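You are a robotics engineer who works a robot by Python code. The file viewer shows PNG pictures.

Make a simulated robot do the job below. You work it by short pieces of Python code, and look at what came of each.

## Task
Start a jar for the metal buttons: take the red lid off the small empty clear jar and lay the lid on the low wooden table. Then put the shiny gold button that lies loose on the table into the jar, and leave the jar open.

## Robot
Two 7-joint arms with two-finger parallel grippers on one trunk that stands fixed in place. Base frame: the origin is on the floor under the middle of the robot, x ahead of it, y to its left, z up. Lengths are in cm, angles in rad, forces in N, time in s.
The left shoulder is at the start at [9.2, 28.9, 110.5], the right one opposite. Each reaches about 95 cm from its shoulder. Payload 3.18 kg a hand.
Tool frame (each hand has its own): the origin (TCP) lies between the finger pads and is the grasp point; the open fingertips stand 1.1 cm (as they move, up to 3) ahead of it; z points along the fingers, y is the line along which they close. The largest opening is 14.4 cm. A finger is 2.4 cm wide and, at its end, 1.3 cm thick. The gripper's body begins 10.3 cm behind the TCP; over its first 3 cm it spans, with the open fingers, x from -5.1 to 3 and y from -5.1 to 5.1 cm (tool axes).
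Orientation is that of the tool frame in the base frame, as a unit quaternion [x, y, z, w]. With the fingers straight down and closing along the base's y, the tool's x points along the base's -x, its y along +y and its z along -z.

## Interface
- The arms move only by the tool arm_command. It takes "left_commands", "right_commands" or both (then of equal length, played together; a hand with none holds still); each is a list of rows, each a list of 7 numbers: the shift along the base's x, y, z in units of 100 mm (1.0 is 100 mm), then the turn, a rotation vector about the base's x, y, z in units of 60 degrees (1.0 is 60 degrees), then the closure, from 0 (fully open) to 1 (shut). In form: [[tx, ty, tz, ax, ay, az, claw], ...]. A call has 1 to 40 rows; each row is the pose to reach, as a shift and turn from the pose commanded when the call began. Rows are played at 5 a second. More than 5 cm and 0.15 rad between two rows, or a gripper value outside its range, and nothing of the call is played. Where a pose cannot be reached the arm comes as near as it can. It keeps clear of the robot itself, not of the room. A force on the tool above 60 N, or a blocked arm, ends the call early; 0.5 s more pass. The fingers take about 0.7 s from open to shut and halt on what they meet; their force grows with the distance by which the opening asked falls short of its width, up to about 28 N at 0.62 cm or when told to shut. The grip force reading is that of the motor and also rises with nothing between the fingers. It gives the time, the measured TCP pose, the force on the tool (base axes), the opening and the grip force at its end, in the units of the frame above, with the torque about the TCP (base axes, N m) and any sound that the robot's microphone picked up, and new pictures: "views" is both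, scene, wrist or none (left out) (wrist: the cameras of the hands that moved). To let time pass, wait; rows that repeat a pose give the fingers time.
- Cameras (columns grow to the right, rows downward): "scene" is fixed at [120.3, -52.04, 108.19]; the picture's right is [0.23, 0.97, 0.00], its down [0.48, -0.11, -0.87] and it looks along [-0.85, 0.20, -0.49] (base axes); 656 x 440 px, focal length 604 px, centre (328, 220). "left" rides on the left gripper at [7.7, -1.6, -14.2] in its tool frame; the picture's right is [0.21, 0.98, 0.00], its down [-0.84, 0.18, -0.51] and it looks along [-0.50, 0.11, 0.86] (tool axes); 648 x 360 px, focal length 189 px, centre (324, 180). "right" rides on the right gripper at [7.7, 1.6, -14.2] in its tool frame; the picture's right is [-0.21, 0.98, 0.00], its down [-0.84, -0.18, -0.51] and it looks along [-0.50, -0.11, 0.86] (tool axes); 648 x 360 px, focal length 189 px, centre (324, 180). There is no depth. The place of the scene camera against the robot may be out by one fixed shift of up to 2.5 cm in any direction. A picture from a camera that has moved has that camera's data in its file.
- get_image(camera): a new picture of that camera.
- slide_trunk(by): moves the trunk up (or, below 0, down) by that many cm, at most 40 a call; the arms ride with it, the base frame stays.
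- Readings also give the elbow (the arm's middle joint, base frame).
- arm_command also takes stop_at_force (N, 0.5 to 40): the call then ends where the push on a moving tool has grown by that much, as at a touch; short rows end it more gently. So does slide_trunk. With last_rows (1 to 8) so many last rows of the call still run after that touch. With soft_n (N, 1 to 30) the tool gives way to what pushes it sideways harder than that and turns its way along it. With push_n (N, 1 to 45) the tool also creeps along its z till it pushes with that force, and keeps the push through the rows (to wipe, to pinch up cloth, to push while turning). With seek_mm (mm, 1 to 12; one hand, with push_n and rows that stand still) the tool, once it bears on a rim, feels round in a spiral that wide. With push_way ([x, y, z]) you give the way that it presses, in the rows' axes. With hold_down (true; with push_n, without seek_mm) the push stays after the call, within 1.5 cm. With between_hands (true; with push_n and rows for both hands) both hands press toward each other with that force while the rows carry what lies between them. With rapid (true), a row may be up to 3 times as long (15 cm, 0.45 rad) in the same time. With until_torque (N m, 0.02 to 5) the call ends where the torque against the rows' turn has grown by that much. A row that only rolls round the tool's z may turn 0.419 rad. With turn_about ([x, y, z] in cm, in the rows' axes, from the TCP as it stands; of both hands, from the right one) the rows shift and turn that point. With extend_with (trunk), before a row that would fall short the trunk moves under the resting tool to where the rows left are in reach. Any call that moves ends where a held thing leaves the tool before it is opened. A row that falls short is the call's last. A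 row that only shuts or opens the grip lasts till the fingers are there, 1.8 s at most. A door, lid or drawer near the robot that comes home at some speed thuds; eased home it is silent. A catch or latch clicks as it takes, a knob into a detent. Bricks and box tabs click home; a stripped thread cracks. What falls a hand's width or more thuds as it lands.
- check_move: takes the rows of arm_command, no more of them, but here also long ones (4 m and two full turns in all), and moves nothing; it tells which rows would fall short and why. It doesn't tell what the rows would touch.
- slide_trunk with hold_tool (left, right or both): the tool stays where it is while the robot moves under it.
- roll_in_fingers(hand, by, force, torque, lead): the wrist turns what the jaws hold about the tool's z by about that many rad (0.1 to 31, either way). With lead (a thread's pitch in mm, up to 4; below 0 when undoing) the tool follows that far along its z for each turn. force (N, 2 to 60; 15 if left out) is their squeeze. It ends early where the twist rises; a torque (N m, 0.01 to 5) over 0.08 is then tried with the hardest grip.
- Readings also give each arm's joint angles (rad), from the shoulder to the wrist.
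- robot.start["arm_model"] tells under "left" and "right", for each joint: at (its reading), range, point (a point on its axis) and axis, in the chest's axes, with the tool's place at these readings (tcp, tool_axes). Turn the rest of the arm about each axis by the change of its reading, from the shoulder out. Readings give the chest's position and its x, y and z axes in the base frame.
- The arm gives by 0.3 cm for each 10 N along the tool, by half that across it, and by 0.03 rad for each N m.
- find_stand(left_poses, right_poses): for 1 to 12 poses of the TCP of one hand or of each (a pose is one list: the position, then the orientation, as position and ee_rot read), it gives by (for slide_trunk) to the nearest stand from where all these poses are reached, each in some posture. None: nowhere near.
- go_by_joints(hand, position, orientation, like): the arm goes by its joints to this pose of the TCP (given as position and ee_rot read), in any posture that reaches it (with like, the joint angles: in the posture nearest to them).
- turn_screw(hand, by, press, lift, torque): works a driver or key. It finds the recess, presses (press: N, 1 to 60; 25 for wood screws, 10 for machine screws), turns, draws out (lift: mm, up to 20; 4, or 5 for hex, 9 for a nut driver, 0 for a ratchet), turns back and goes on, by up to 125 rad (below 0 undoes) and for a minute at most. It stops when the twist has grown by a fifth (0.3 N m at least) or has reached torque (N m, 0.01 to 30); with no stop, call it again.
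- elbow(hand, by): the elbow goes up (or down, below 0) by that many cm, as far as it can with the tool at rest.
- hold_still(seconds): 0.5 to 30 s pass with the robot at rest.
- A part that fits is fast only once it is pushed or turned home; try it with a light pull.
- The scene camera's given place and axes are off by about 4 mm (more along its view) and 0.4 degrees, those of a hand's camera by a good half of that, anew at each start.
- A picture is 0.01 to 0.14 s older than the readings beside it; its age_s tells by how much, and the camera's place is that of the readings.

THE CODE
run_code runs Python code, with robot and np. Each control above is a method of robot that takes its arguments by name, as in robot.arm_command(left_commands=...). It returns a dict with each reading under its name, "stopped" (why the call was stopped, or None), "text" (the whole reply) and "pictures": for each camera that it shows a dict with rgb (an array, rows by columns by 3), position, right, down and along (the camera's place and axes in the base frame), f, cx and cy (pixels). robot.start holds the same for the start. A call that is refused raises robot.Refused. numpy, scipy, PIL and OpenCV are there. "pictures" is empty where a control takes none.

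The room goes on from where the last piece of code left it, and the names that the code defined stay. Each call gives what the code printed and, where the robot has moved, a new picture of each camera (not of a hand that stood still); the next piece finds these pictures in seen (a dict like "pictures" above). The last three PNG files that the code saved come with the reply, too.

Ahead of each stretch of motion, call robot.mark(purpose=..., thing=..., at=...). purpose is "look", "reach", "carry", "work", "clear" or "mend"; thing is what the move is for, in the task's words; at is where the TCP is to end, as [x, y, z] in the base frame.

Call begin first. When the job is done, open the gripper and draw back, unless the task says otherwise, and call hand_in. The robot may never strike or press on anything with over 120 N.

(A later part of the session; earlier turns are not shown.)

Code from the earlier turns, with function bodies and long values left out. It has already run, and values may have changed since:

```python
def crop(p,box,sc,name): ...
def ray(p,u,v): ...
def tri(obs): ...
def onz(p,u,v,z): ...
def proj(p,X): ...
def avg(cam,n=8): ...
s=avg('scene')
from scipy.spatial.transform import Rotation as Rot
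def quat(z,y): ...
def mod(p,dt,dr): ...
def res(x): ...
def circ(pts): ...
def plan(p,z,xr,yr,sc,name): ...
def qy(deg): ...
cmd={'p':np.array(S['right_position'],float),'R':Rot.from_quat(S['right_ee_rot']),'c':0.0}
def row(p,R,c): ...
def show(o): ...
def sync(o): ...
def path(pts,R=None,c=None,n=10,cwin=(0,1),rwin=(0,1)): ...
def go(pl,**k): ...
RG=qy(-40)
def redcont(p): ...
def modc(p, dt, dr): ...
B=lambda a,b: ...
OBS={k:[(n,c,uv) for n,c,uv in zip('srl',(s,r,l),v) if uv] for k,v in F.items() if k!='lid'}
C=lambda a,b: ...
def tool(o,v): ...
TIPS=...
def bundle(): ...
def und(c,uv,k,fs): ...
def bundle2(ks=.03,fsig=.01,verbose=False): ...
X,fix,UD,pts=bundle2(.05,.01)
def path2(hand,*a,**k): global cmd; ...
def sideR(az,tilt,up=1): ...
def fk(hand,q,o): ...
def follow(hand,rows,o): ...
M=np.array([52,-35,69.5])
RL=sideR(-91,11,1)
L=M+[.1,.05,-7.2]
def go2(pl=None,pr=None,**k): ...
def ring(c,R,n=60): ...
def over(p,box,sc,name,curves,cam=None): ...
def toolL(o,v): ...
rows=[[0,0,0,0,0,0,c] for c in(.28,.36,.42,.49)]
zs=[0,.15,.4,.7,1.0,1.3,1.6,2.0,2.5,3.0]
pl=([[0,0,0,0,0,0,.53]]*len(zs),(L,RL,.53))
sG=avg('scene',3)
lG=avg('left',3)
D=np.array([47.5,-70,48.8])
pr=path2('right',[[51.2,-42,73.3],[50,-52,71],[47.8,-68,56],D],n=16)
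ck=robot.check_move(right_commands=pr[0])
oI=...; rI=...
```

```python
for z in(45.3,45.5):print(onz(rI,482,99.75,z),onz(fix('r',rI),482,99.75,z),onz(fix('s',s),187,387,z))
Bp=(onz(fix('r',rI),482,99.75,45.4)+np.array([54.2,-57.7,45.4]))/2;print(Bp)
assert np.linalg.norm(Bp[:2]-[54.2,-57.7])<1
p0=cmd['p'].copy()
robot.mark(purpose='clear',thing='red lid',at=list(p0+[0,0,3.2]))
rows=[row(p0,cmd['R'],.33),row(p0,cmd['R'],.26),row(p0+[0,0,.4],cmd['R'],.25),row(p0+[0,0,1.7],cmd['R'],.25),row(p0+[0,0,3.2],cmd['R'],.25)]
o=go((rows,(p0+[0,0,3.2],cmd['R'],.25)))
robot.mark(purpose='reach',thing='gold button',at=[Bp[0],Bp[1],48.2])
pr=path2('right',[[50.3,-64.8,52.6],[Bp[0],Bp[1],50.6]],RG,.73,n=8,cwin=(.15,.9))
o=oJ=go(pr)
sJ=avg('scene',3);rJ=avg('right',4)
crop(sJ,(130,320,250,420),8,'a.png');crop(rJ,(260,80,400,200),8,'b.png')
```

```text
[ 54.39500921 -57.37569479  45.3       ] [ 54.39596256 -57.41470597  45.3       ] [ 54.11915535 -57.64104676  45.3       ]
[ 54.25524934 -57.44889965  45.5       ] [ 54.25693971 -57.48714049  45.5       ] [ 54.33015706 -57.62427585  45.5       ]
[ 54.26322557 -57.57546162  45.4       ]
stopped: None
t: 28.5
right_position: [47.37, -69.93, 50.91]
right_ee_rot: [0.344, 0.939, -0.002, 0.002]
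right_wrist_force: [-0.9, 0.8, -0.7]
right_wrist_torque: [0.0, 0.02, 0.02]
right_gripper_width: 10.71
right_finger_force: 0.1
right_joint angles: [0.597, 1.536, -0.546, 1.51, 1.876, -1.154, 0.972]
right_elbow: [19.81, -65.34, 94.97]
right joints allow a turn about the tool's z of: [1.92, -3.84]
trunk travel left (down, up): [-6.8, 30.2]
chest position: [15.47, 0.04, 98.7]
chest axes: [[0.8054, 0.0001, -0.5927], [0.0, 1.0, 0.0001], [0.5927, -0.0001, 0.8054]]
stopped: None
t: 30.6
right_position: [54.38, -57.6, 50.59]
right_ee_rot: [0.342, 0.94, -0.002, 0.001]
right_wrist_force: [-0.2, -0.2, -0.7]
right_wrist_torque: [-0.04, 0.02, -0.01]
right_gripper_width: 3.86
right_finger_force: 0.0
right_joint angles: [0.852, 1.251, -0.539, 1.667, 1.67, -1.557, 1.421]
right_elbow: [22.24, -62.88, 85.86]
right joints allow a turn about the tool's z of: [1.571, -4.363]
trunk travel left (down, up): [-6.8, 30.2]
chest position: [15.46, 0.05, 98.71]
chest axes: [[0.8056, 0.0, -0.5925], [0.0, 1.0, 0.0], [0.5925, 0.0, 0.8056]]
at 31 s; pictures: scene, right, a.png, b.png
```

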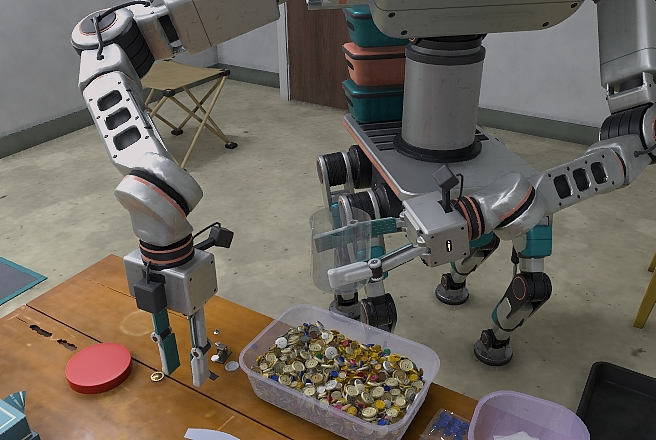

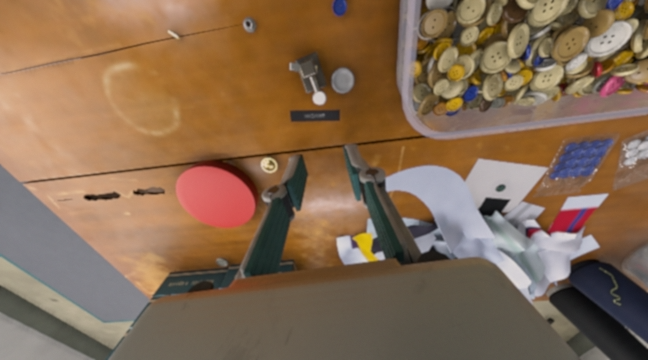

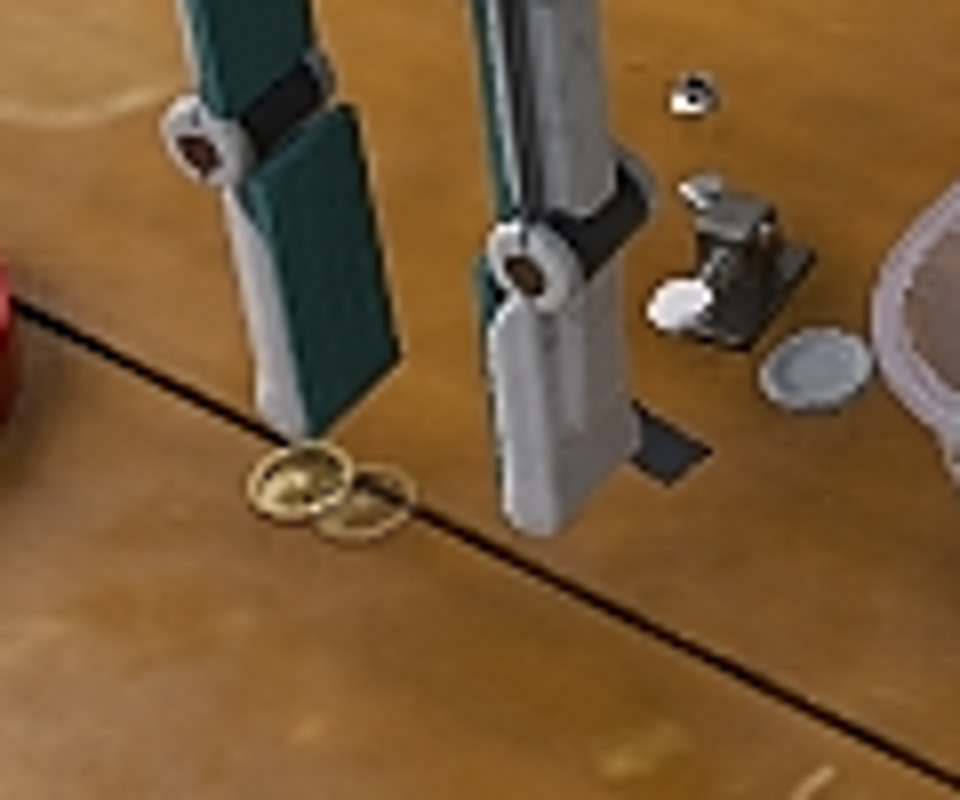

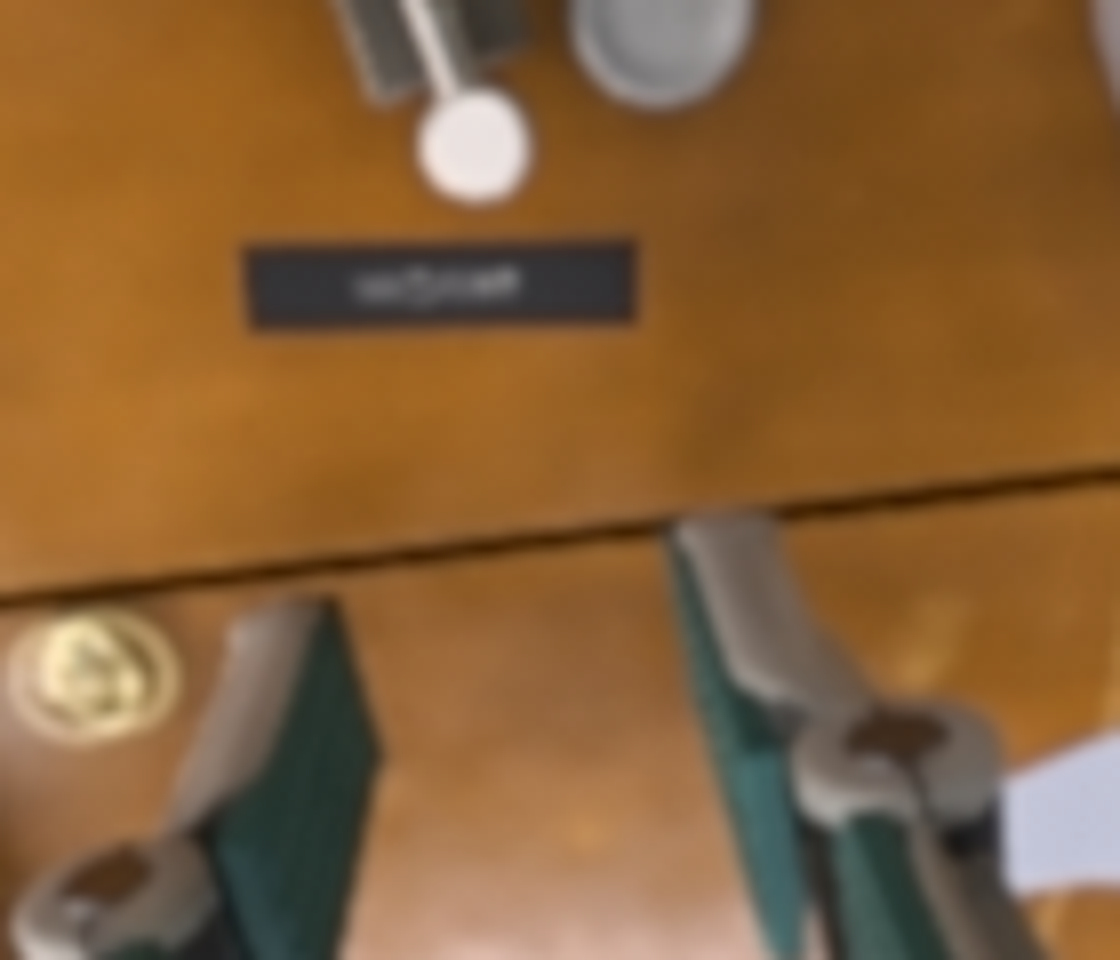

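```python
import time
ims=[]
for i in range(3):
    g=robot.get_image(camera='right');ims.append(g['pictures']['right']['rgb'][130:200,230:320]);print(g.get('t'));time.sleep(.3)
crop(np.hstack(ims),(0,0,270,70),5,'c.png')
sJ=avg('scene',3);rJ=avg('right',4)
crop(sJ,(110,320,230,420),8,'a.png');crop(rJ,(230,120,380,210),10,'b.png')
```

```text
None
None
None
at 31 s; pictures: c.png, a.png, b.png
```

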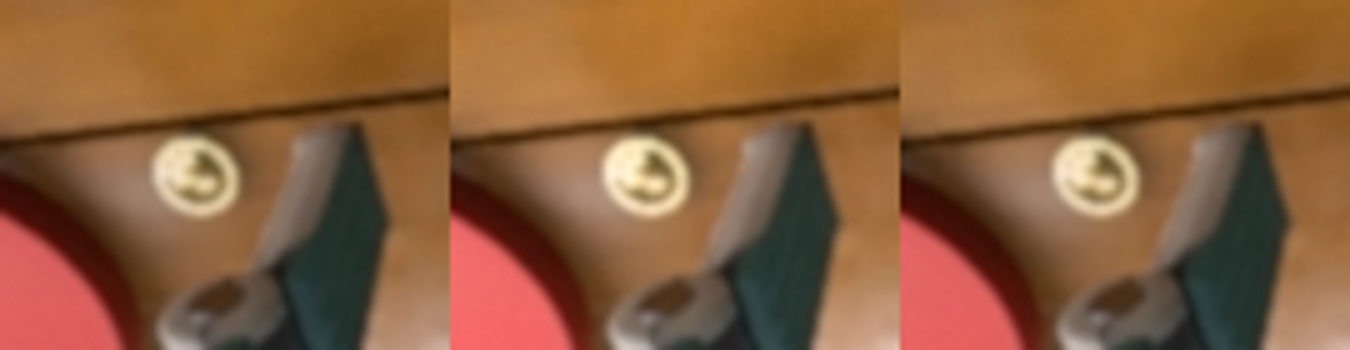

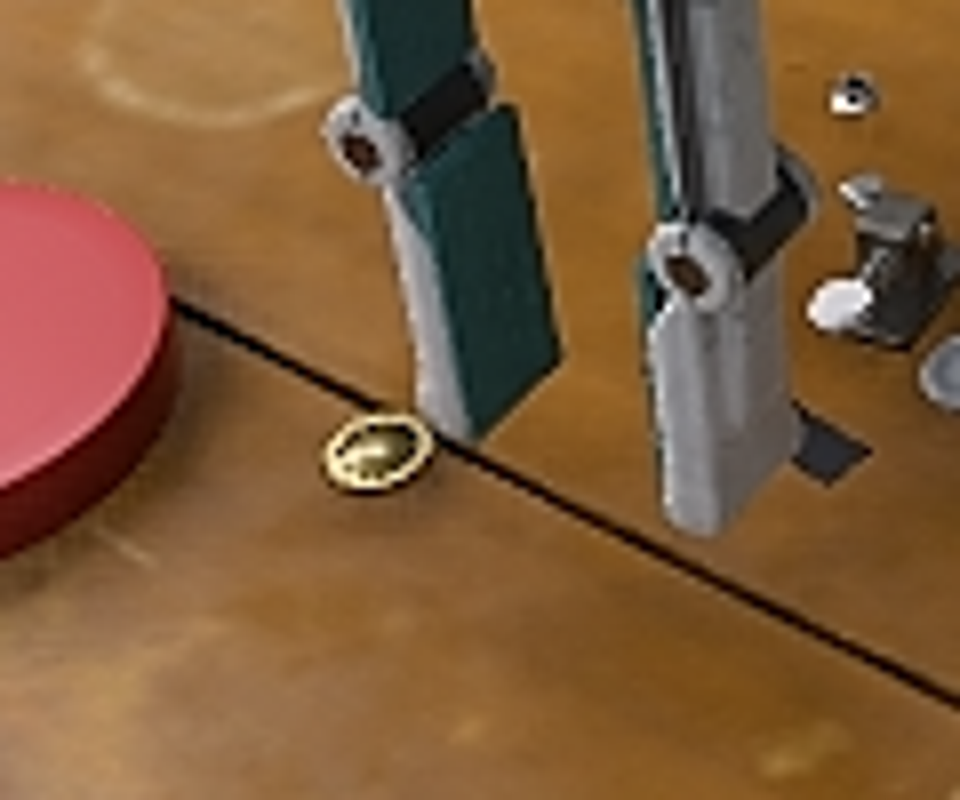

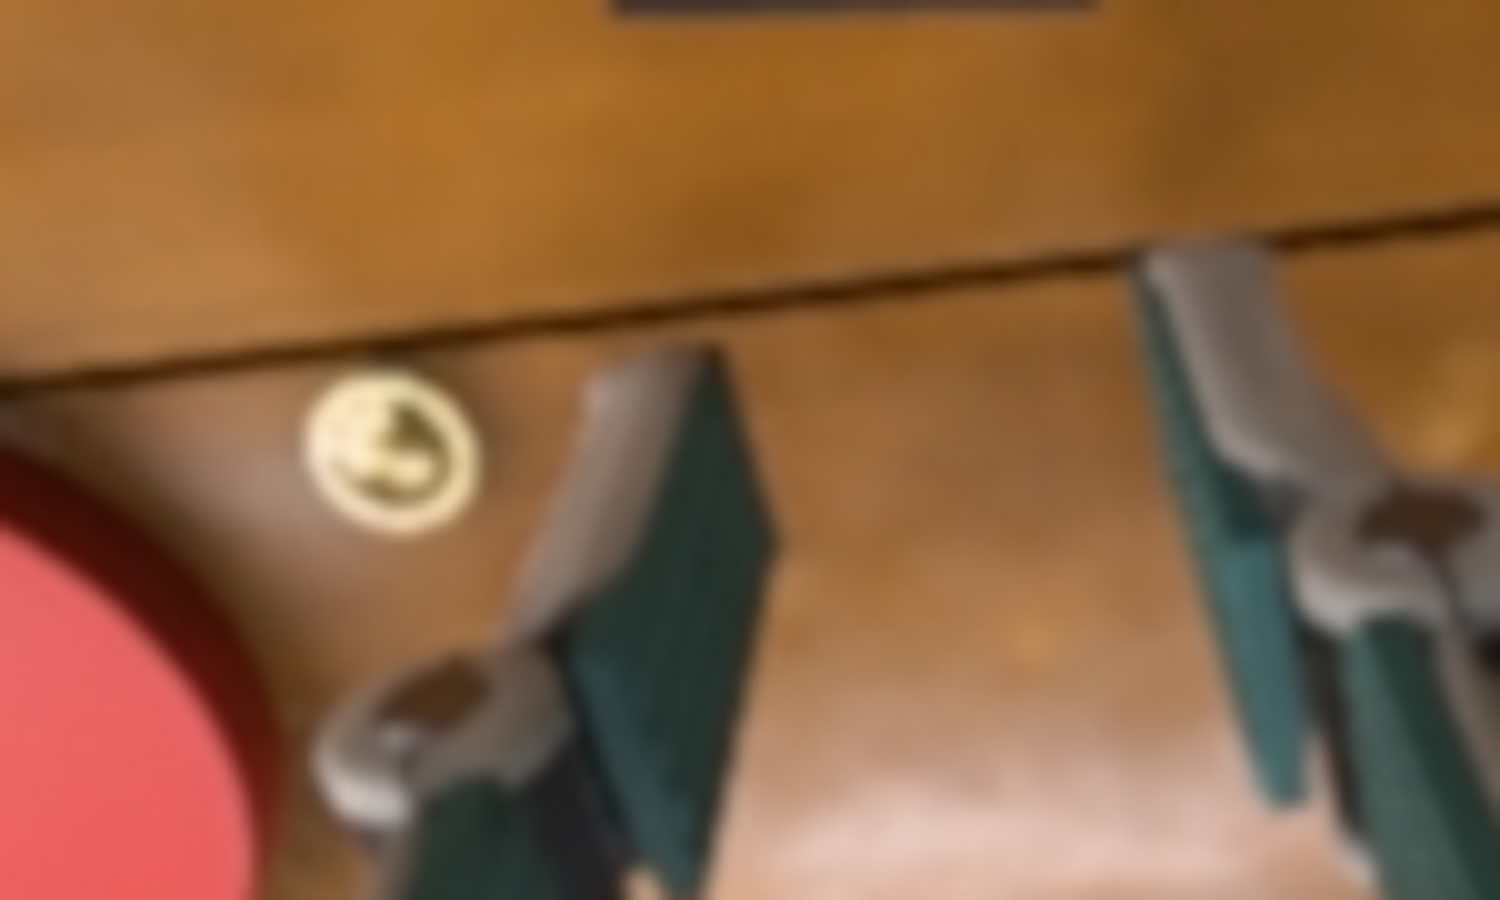

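```python
J=lambda a,b:(230+a/10,120+b/10);SJ=lambda a,b:(110+a/8,320+b/8);J8=lambda a,b:(260+a/8,80+b/8);I4=lambda a,b:(200+a/4,20+b/4)
OBS['gold2']=[('r',rJ,J(393,452)),('s',sJ,SJ(379,453))]
OBS['gold']+=[('r',rI,I4(1128,319))]
for k,a,b in(('lab1',J8(250,333),I4(1012,130)),('lab2',J8(242,244),I4(1030,58)),('lab3',J8(637,237),I4(1318,47)),('lab4',J8(637,325),I4(1288,122))):OBS[k]+=[('r',rJ,a),('r',rI,b)]
TIPS+=[('r',rJ,oJ,(1.2,-1),J(722,342)),('r',rJ,oJ,(-1.2,-1),J(783,540)),('r',rJ,oJ,(1.2,1),J(1128,252)),('s',sJ,oJ,(1.2,-1),SJ(563,358)),('s',sJ,oJ,(-1.2,-1),SJ(476,440))]
X,fix,UD,pts=bundle2(.01,.005)
g=pts['gold2']
for z in(45.3,45.5,45.7):print(z,onz(rJ,*J(393,452),z).round(2),onz(fix('r',rJ),*J(393,452),z).round(2))
print('btn',circ([onz(fix('r',rJ),*J(*q),g[2]) for q in[(303,440),(330,385),(385,368),(450,395),(481,465),(455,520),(400,537),(335,508)]]))
lidc=np.array(oI['right_position'][:2]);print('to lid centre',g[:2]-lidc,np.linalg.norm(g[:2]-lidc))
print('button in tool',Rot.from_quat(oJ['right_ee_rot']).inv().apply(g-oJ['right_position']),cmd['p'])
```

```text
[-0.762 -0.122  0.231 -0.003 -0.004  0.006 -0.216  0.129  0.143  0.
  0.004 -0.004 -0.016  0.118  0.023  0.    -0.002 -0.004] k,f [ 0.0088  0.0025 -0.0088 -0.0003  0.0111  0.0028 -0.011   0.0388] cost 84.0401268152547 184
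lid,tip [ 33.79 -67.96  55.06   4.53   2.15]
{'gold': array([ 54.12, -57.57,  45.6 ]), 'grey': array([ 51.18, -51.  ,  45.56]), 'blue': array([ 47.63, -47.28,  45.42]), 'white': array([ 50.39, -53.35,  46.78]), 'seamend': array([ 27.64, -83.95,  44.9 ]), 'snap': array([ 42.62, -52.72,  45.29]), 'lab1': array([ 49.59, -57.05,  45.25]), 'lab2': array([ 48.9 , -56.25,  45.24]), 'lab3': array([ 52.72, -53.07,  45.32]), 'lab4': array([ 53.44, -53.88,  45.3 ]), 'spot': array([ 38.75, -81.5 ,  45.04]), 'pin': array([ 38.13, -57.15,  45.33]), 'gold2': array([ 50.34, -62.74,  45.19])}
45.3 [ 50.37 -62.49  45.3 ] [ 50.38 -62.71  45.3 ]
45.5 [ 50.36 -62.38  45.5 ] [ 50.37 -62.59  45.5 ]
45.7 [ 50.35 -62.26  45.7 ] [ 50.36 -62.48  45.7 ]
btn (array([ 50.4, -62.8]), np.float64(1.05), np.float64(0.03))
to lid centre [2.76 7.24] 7.748238509493629
button in tool [-0.18992501 -6.51774918  5.4207079 ] [ 54.26322557 -57.57546162  50.6       ]
at 31 s; pictures: none, as the robot has not moved
```

```python
def tipz(w):return 3-10*(1-np.sqrt(1-(w/20-.134)**2))
_tool=tool
def tool(o,v):
    v=np.array(v,float);v[2]+=tipz(o['right_gripper_width'])-tipz(11.64);return _tool(o,v)
print(tipz(11.64),tipz(9.06),tipz(3.86),tipz(2))
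X,fix,UD,pts=bundle2(.01,.005)
tool=_tool
for z in(45.3,45.5,45.7):print(z,onz(fix('r',rJ),*J(393,452),z).round(2),onz(fix('s',sJ),*UD('s',sJ,SJ(379,453)),z).round(2))
for n,c,oo,(tx,sy),uv in TIPS[6:]:print(n,proj(fix(n,c),tool(oo,[tx,sy*oo['right_gripper_width']/2,X[22]+tipz(3.86)-tipz(11.64)]))-UD(n,c,uv))
```

```text
1.9403355641720739 2.4775471510301657 2.9825798268784203 2.9942183286137984
[ 0.1   -0.077  0.366 -0.007 -0.001  0.003 -0.054  0.278  0.225 -0.001
  0.001 -0.005 -0.012  0.2    0.045 -0.001 -0.002 -0.005] k,f [ 0.0023 -0.0001 -0.0093  0.0004  0.0162  0.0023 -0.0312  0.0339] cost 59.269079358555835 184
lid,tip [ 33.94 -67.98  55.22   4.54   1.64]
{'gold': array([ 54.36, -57.6 ,  45.55]), 'grey': array([ 51.4 , -51.04,  45.51]), 'blue': array([ 47.85, -47.31,  45.34]), 'white': array([ 50.62, -53.39,  46.73]), 'seamend': array([ 27.78, -84.01,  45.16]), 'snap': array([ 42.81, -52.76,  45.27]), 'lab1': array([ 49.79, -57.11,  45.25]), 'lab2': array([ 49.1 , -56.3 ,  45.24]), 'lab3': array([ 52.94, -53.12,  45.27]), 'lab4': array([ 53.66, -53.93,  45.25]), 'spot': array([ 38.89, -81.59,  45.22]), 'pin': array([ 38.3 , -57.2 ,  45.36]), 'gold2': array([ 50.52, -62.86,  45.18])}
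45.3 [ 50.59 -62.81  45.3 ] [ 50.94 -61.88  45.3 ]
45.5 [ 50.58 -62.69  45.5 ] [ 51.16 -61.85  45.5 ]
45.7 [ 50.57 -62.57  45.7 ] [ 51.38 -61.82  45.7 ]
r [-1.01584829  0.0542954 ]
r [-1.00338812  1.35113384]
r [-2.45348405  1.44131206]
s [-0.16985919  0.45123873]
s [-0.26054715  0.93965124]
at 31 s; pictures: none, as the robot has not moved
```

```python
for k in('lab1','lab2','lab3','lab4','gold','gold2'):
    print(k,[(n,onz(fix(n,c),*UD(n,c,uv),45.25)[:2].round(2).tolist(),onz(c,*uv,45.25)[:2].round(2).tolist()) for n,c,uv in OBS[k]])
sJ=avg('scene',3);rJ=avg('right',3);lJ=avg('left',4)
print({a:b for a,b in rJ.items() if a!='rgb'})
plan(fix('s',sJ),45.25,(42,60),(-70,-48),45,'a.png');plan(fix('r',rJ),45.25,(42,60),(-70,-48),45,'b.png');plan(fix('l',lJ),45.25,(42,60),(-70,-48),45,'c.png')
```

```text
lab1 [('s', [49.77, -57.17], [50.01, -56.35]), ('r', [49.75, -57.05], [49.52, -57.05]), ('r', [49.77, -57.09], [49.67, -56.81]), ('r', [49.8, -57.11], [49.68, -56.95])]
lab2 [('s', [49.0, -56.33], [49.25, -55.51]), ('r', [49.09, -56.33], [48.87, -56.34]), ('r', [49.1, -56.24], [49.01, -55.96]), ('r', [49.1, -56.31], [49.0, -56.14])]
lab3 [('s', [52.95, -53.07], [53.16, -52.28]), ('r', [52.94, -53.19], [52.71, -53.24]), ('r', [52.91, -53.12], [52.79, -52.9]), ('r', [52.97, -53.11], [52.86, -52.98])]
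lab4 [('s', [53.69, -53.94], [53.9, -53.15]), ('r', [53.61, -53.89], [53.37, -53.95]), ('r', [53.61, -53.93], [53.48, -53.71]), ('r', [53.69, -53.93], [53.57, -53.8])]
gold [('s', [54.01, -57.74], [54.23, -56.92]), ('r', [54.61, -57.76], [54.22, -57.57]), ('l', [54.4, -57.84], [53.59, -58.05]), ('r', [54.56, -57.58], [54.27, -57.62]), ('l', [54.34, -57.92], [53.48, -58.47]), ('r', [54.59, -57.48], [54.43, -57.36])]
gold2 [('r', [50.5, -62.87], [50.37, -62.52]), ('s', [50.88, -61.89], [51.14, -61.04])]
{'position': array([ 49.43, -50.99,  64.76]), 'right': array([ 0.7881,  0.6156, -0.0031]), 'down': array([ 0.5299, -0.6757,  0.5124]), 'along': array([ 0.3133, -0.4055, -0.8588]), 'f': 188.8, 'cx': 324.0, 'cy': 180.0, 'age_s': 0.027}
at 31 s; pictures: a.png, b.png, c.png
```

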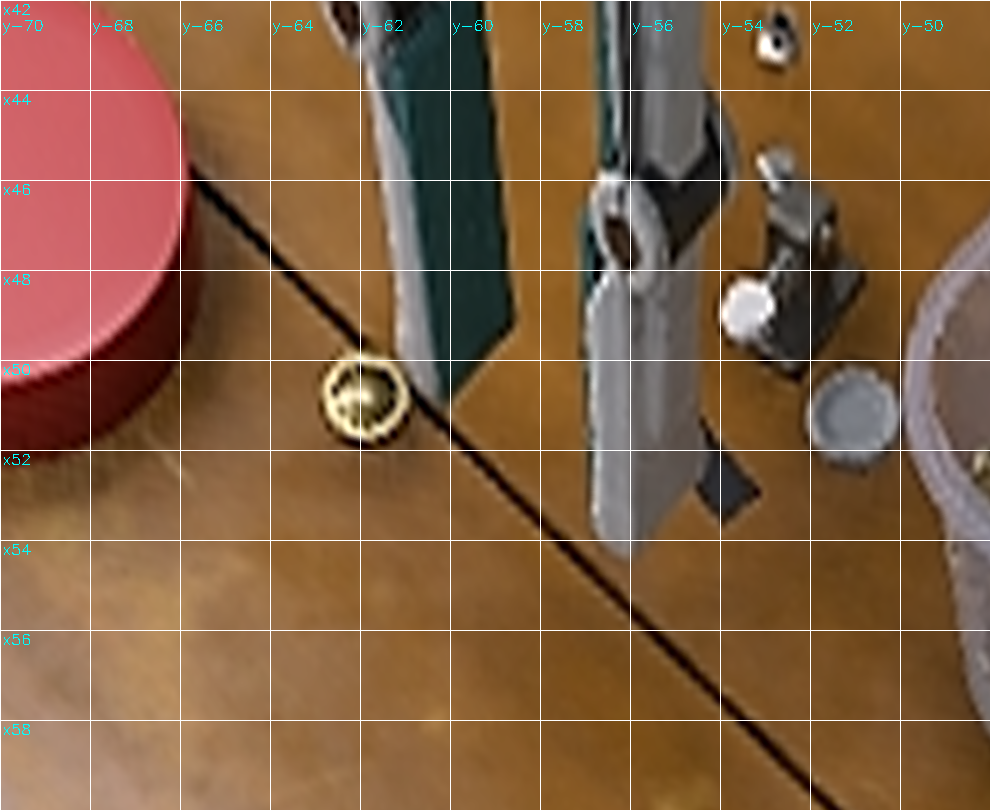

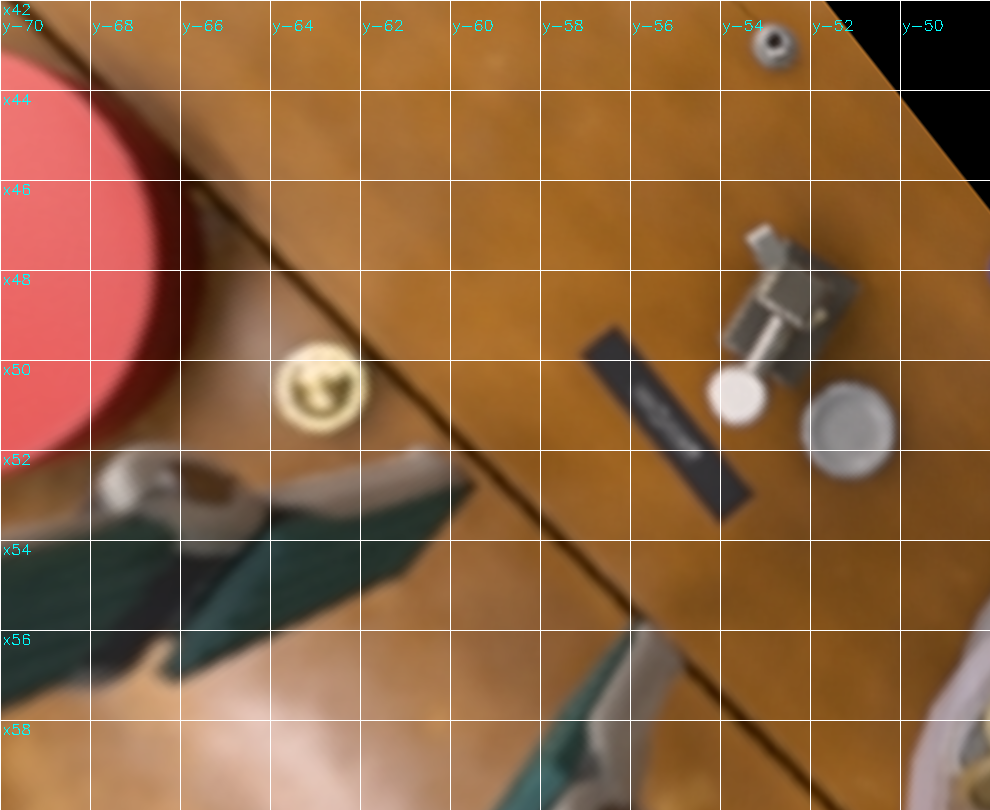

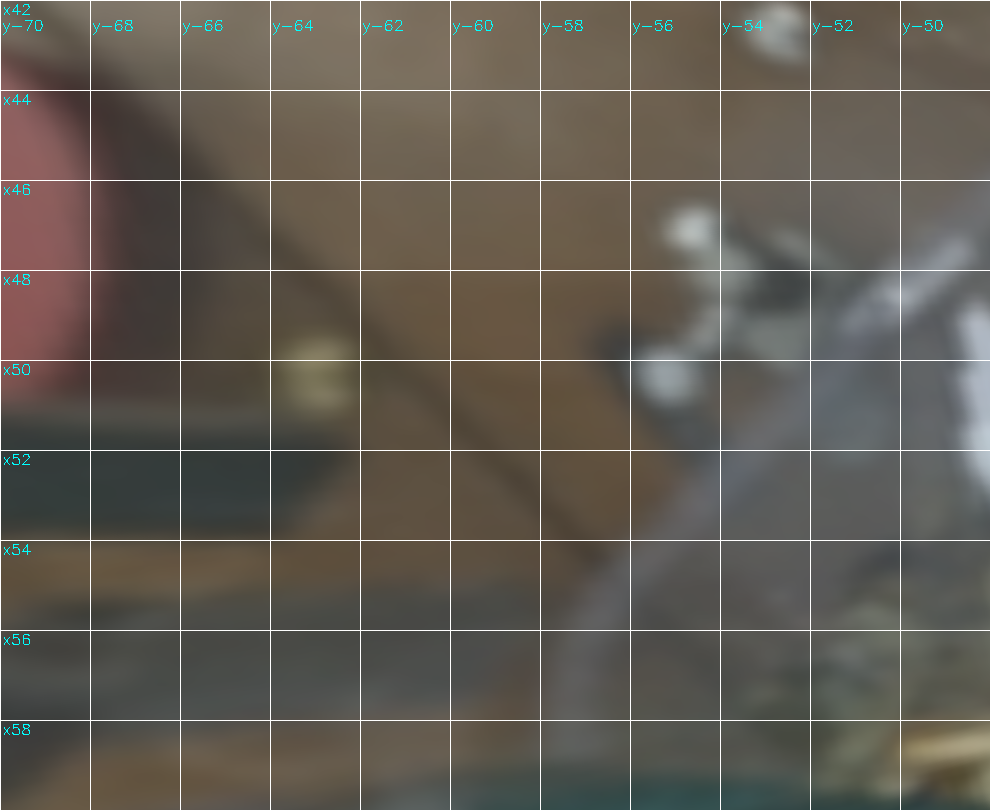

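```python
RB=qy(-95)
pr=path2('right',[[50.35,-62.7,50.8]],RB,.73,n=10)
ck=robot.check_move(right_commands=pr[0]+[row([50.35,-62.7,48],RB,.73)]);print(ck['text'])
if 'every row' in ck['text']:
    robot.mark(purpose='reach',thing='gold button',at=[50.4,-62.7,48.2])
    o=oK=go(pr)
    sK=avg('scene',3);rK=avg('right',4)
    plan(fix('s',sK),45.55,(42,58),(-72,-54),45,'a.png');plan(fix('r',rK),45.55,(42,58),(-72,-54),45,'b.png');crop(rK,(260,110,400,210),10,'c.png')
```

```text
every row is in reach
stopped: None
t: 33.2
right_position: [50.36, -62.52, 50.91]
right_ee_rot: [0.738, 0.675, -0.001, 0.003]
right_wrist_force: [0.0, 0.6, 1.2]
right_wrist_torque: [-0.01, 0.04, -0.01]
right_gripper_width: 3.86
right_finger_force: 0.0
right_joint angles: [0.703, 1.428, -0.538, 1.656, 1.737, -1.323, 2.206]
right_elbow: [20.23, -64.48, 90.97]
right joints allow a turn about the tool's z of: [0.698, -5.236]
trunk travel left (down, up): [-6.8, 30.2]
chest position: [15.46, 0.05, 98.71]
chest axes: [[0.8056, 0.0, -0.5925], [0.0, 1.0, 0.0], [0.5925, 0.0, 0.8056]]
at 33 s; pictures: scene, right, a.png, b.png, c.png
```

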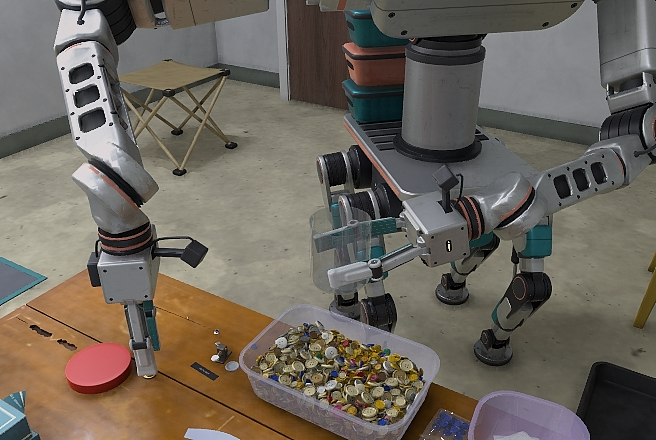

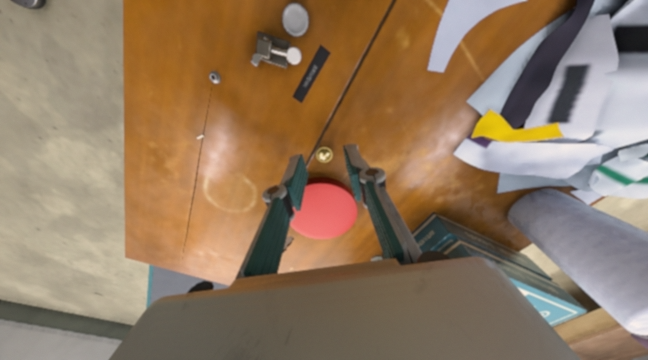

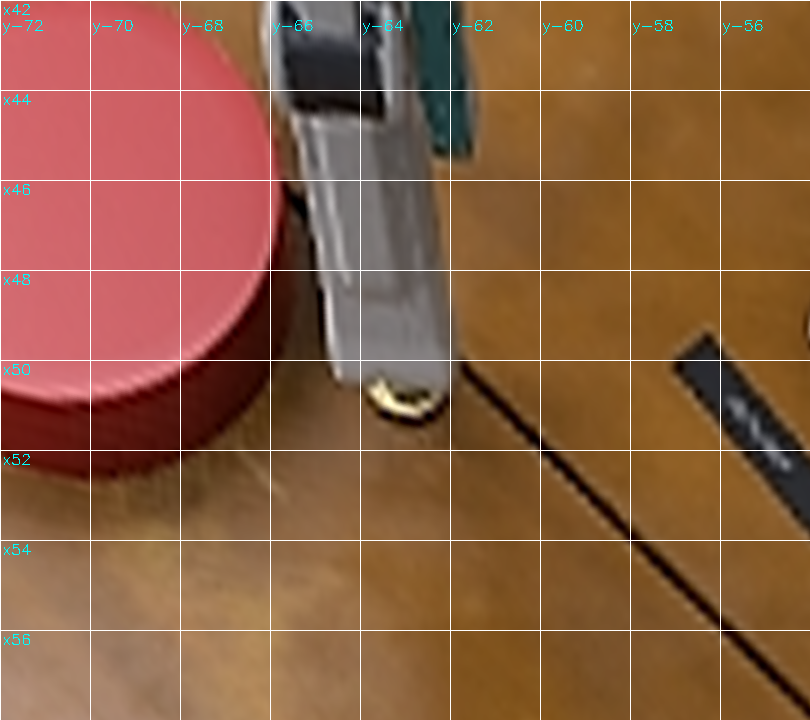

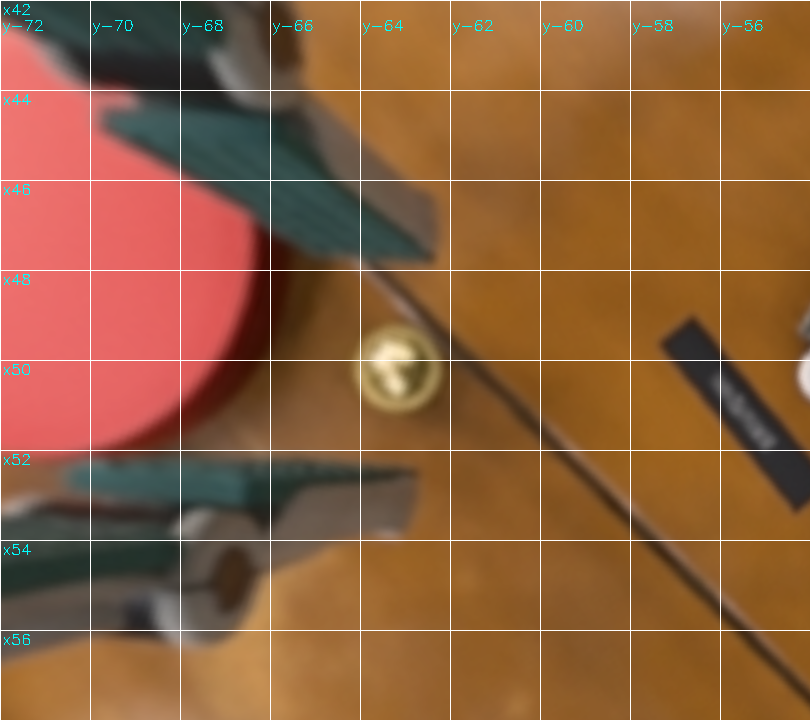

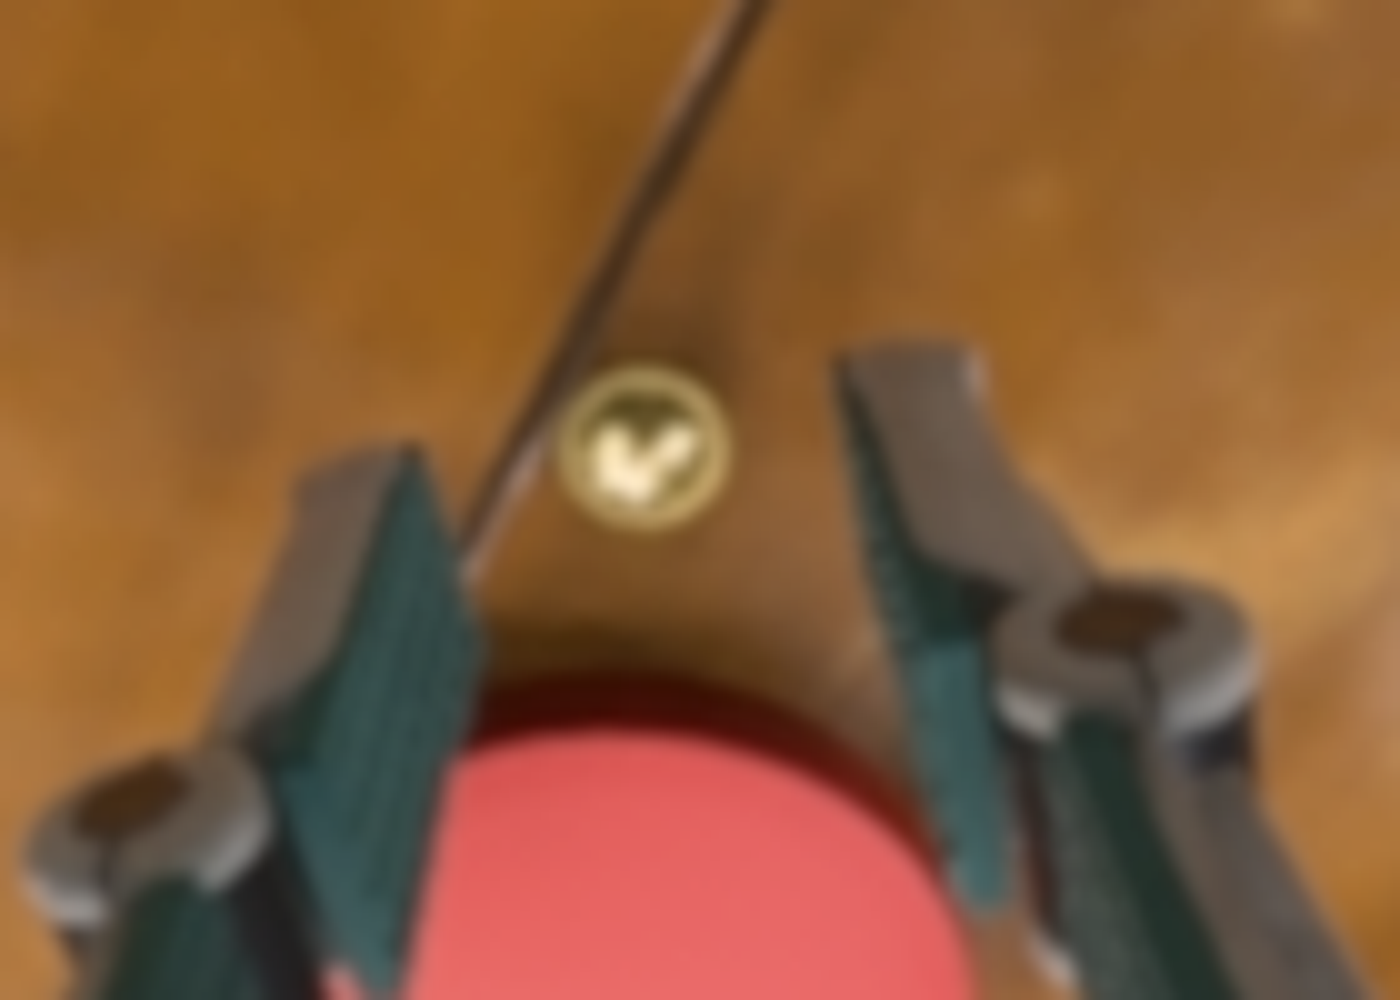

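```python
p0=cmd['p'].copy();T=np.array([50.27,-63.1,47.85])
robot.mark(purpose='reach',thing='gold button',at=[50.3,-63.0,48.2])
zs=[50.4,49.95,49.5,49.1,48.8,48.6,48.45,48.3,48.18,48.06,47.95,47.85,47.75]
rows=[row(np.r_[p0[:2]+(T[:2]-p0[:2])*min(1,(i+1)/3),z],RB,.73) for i,z in enumerate(zs)]
o=oL=go((rows,(np.r_[T[:2],zs[-1]],RB,.73)),stop_at_force=3)
rL=avg('right',3);crop(rL,(260,110,400,210),10,'c.png')
```

```text
stopped: stopped in row 13 (right hand): the force on the tool changed by as much as was asked; the commanded pose now lies on the row's line, as far along as the tool got
t: 36.5
right_position: [50.25, -62.91, 47.94]
right_ee_rot: [0.737, 0.676, -0.002, 0.002]
right_wrist_force: [0.2, -0.8, -0.3]
right_wrist_torque: [-0.02, 0.01, 0.01]
right_gripper_width: 3.86
right_finger_force: 0.2
right_joint angles: [0.703, 1.365, -0.548, 1.593, 1.691, -1.307, 2.168]
right_elbow: [20.19, -64.1, 88.78]
right joints allow a turn about the tool's z of: [0.698, -5.061]
trunk travel left (down, up): [-6.8, 30.2]
chest position: [15.47, 0.05, 98.7]
chest axes: [[0.8055, 0.0, -0.5926], [0.0, 1.0, 0.0], [0.5926, 0.0, 0.8055]]
stopped in row 13 (right hand): the force on the tool changed by as much as was asked; the commanded pose now lies on the row's line, as far along as the tool got
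at 36 s; pictures: scene, right, c.png
```

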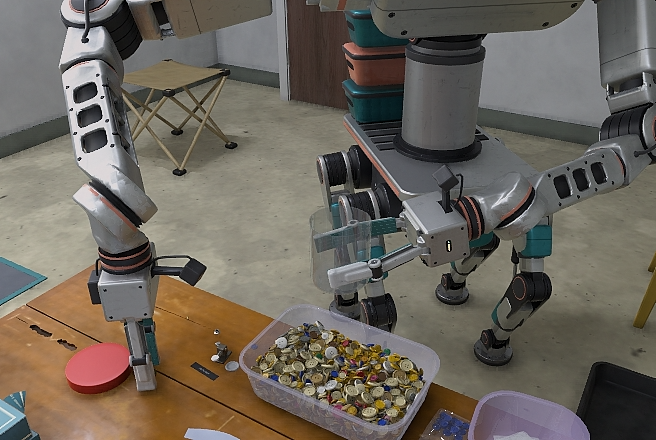

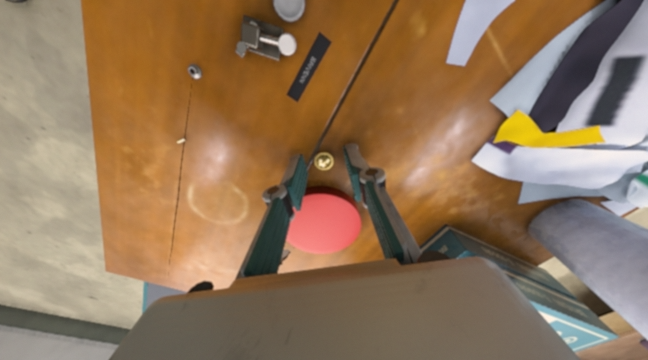

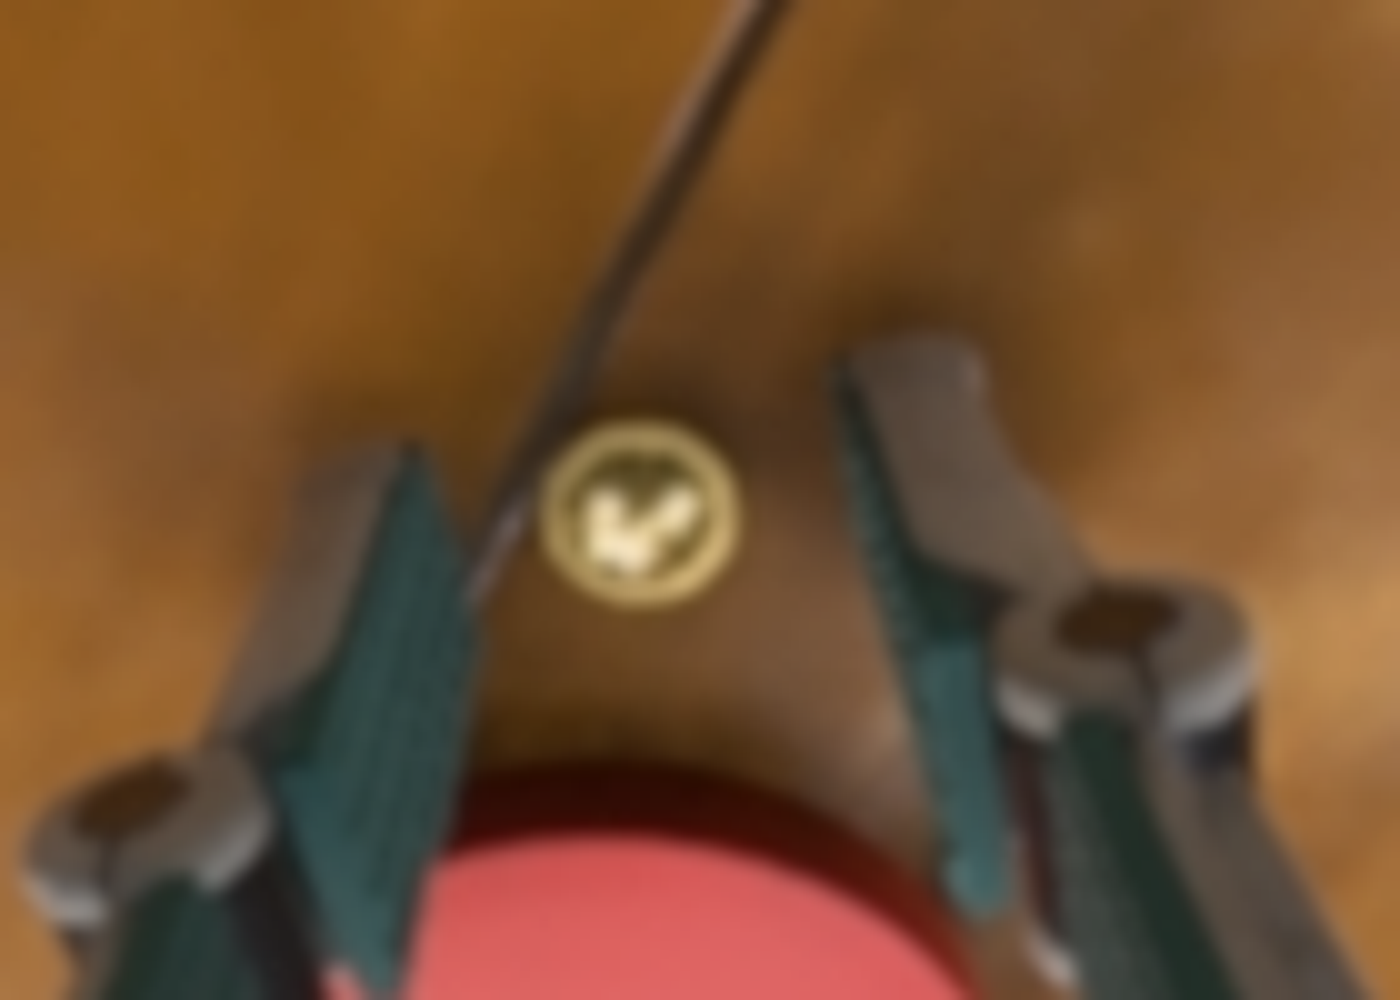

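```python
p0=cmd['p'].copy()
rows=[[0,0,.003,0,0,0,c] for c in(.79,.85,.905)]
o=oM=go((rows,(p0+[0,0,.03],cmd['R'],.905)))
rM=avg('right',3);crop(rM,(260,110,400,210),10,'c.png')
sM=avg('scene',4);lM=avg('left',3)
jar_top=np.array([52.05,-34.92,68.4]);jar_bot=np.array([52.07,-34.88,58.6])
cv=[ring(jar_top,4.2),ring(jar_bot,3.95)]
over(sM,(290,190,400,310),9,'a.png',cv,fix('s',sM));over(lM,(240,60,440,260),5,'b.png',cv,fix('l',lM))
# finger geometry: outer edge of the knuckle in tool axes
def intool(o,X):return Rot.from_quat(o['right_ee_rot']).inv().apply(np.array(X)-o['right_position'])
def on_toolx(o,c,uv,x):
    a,d=ray(c,*uv);a=intool(o,a);d=Rot.from_quat(o['right_ee_rot']).inv().apply(d);return (a+d*(x-a[0])/d[0]).round(2)
for q in[(685,270),(722,280),(648,255),(690,532),(720,525),(360,152),(325,135),(476,440),(415,405)]:print(q,on_toolx(oJ,fix('s',sJ),UD('s',sJ,SJ(*q)),-1.4))
```

```text
stopped: None
t: 37.5
right_position: [50.25, -62.9, 47.95]
right_ee_rot: [0.737, 0.676, -0.002, 0.002]
right_wrist_force: [0.2, 0.4, 0.7]
right_mean force: [-0.13, 0.3, -0.31]
right_wrist_torque: [0.01, -0.02, 0.0]
right_gripper_width: 1.89
right_finger_force: 17.0
right_joint angles: [0.703, 1.365, -0.546, 1.593, 1.691, -1.307, 2.168]
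right_elbow: [20.19, -64.1, 88.78]
right joints allow a turn about the tool's z of: [0.698, -5.061]
trunk travel left (down, up): [-6.8, 30.2]
chest position: [15.46, 0.05, 98.71]
chest axes: [[0.8056, 0.0, -0.5925], [0.0, 1.0, 0.0], [0.5925, 0.0, 0.8056]]
(685, 270) [-1.4   3.71 -3.84]
(722, 280) [-1.4   4.47 -3.93]
(648, 255) [-1.4   2.96 -3.86]
(690, 532) [-1.4   2.97  2.33]
(720, 525) [-1.4   3.66  1.86]
(360, 152) [-1.4  -3.13 -3.7 ]
(325, 135) [-1.4  -3.88 -3.79]
(476, 440) [-1.4  -1.64  2.21]
(415, 405) [-1.4  -2.95  1.95]
at 38 s; pictures: scene, right, c.png, a.png, b.png
```

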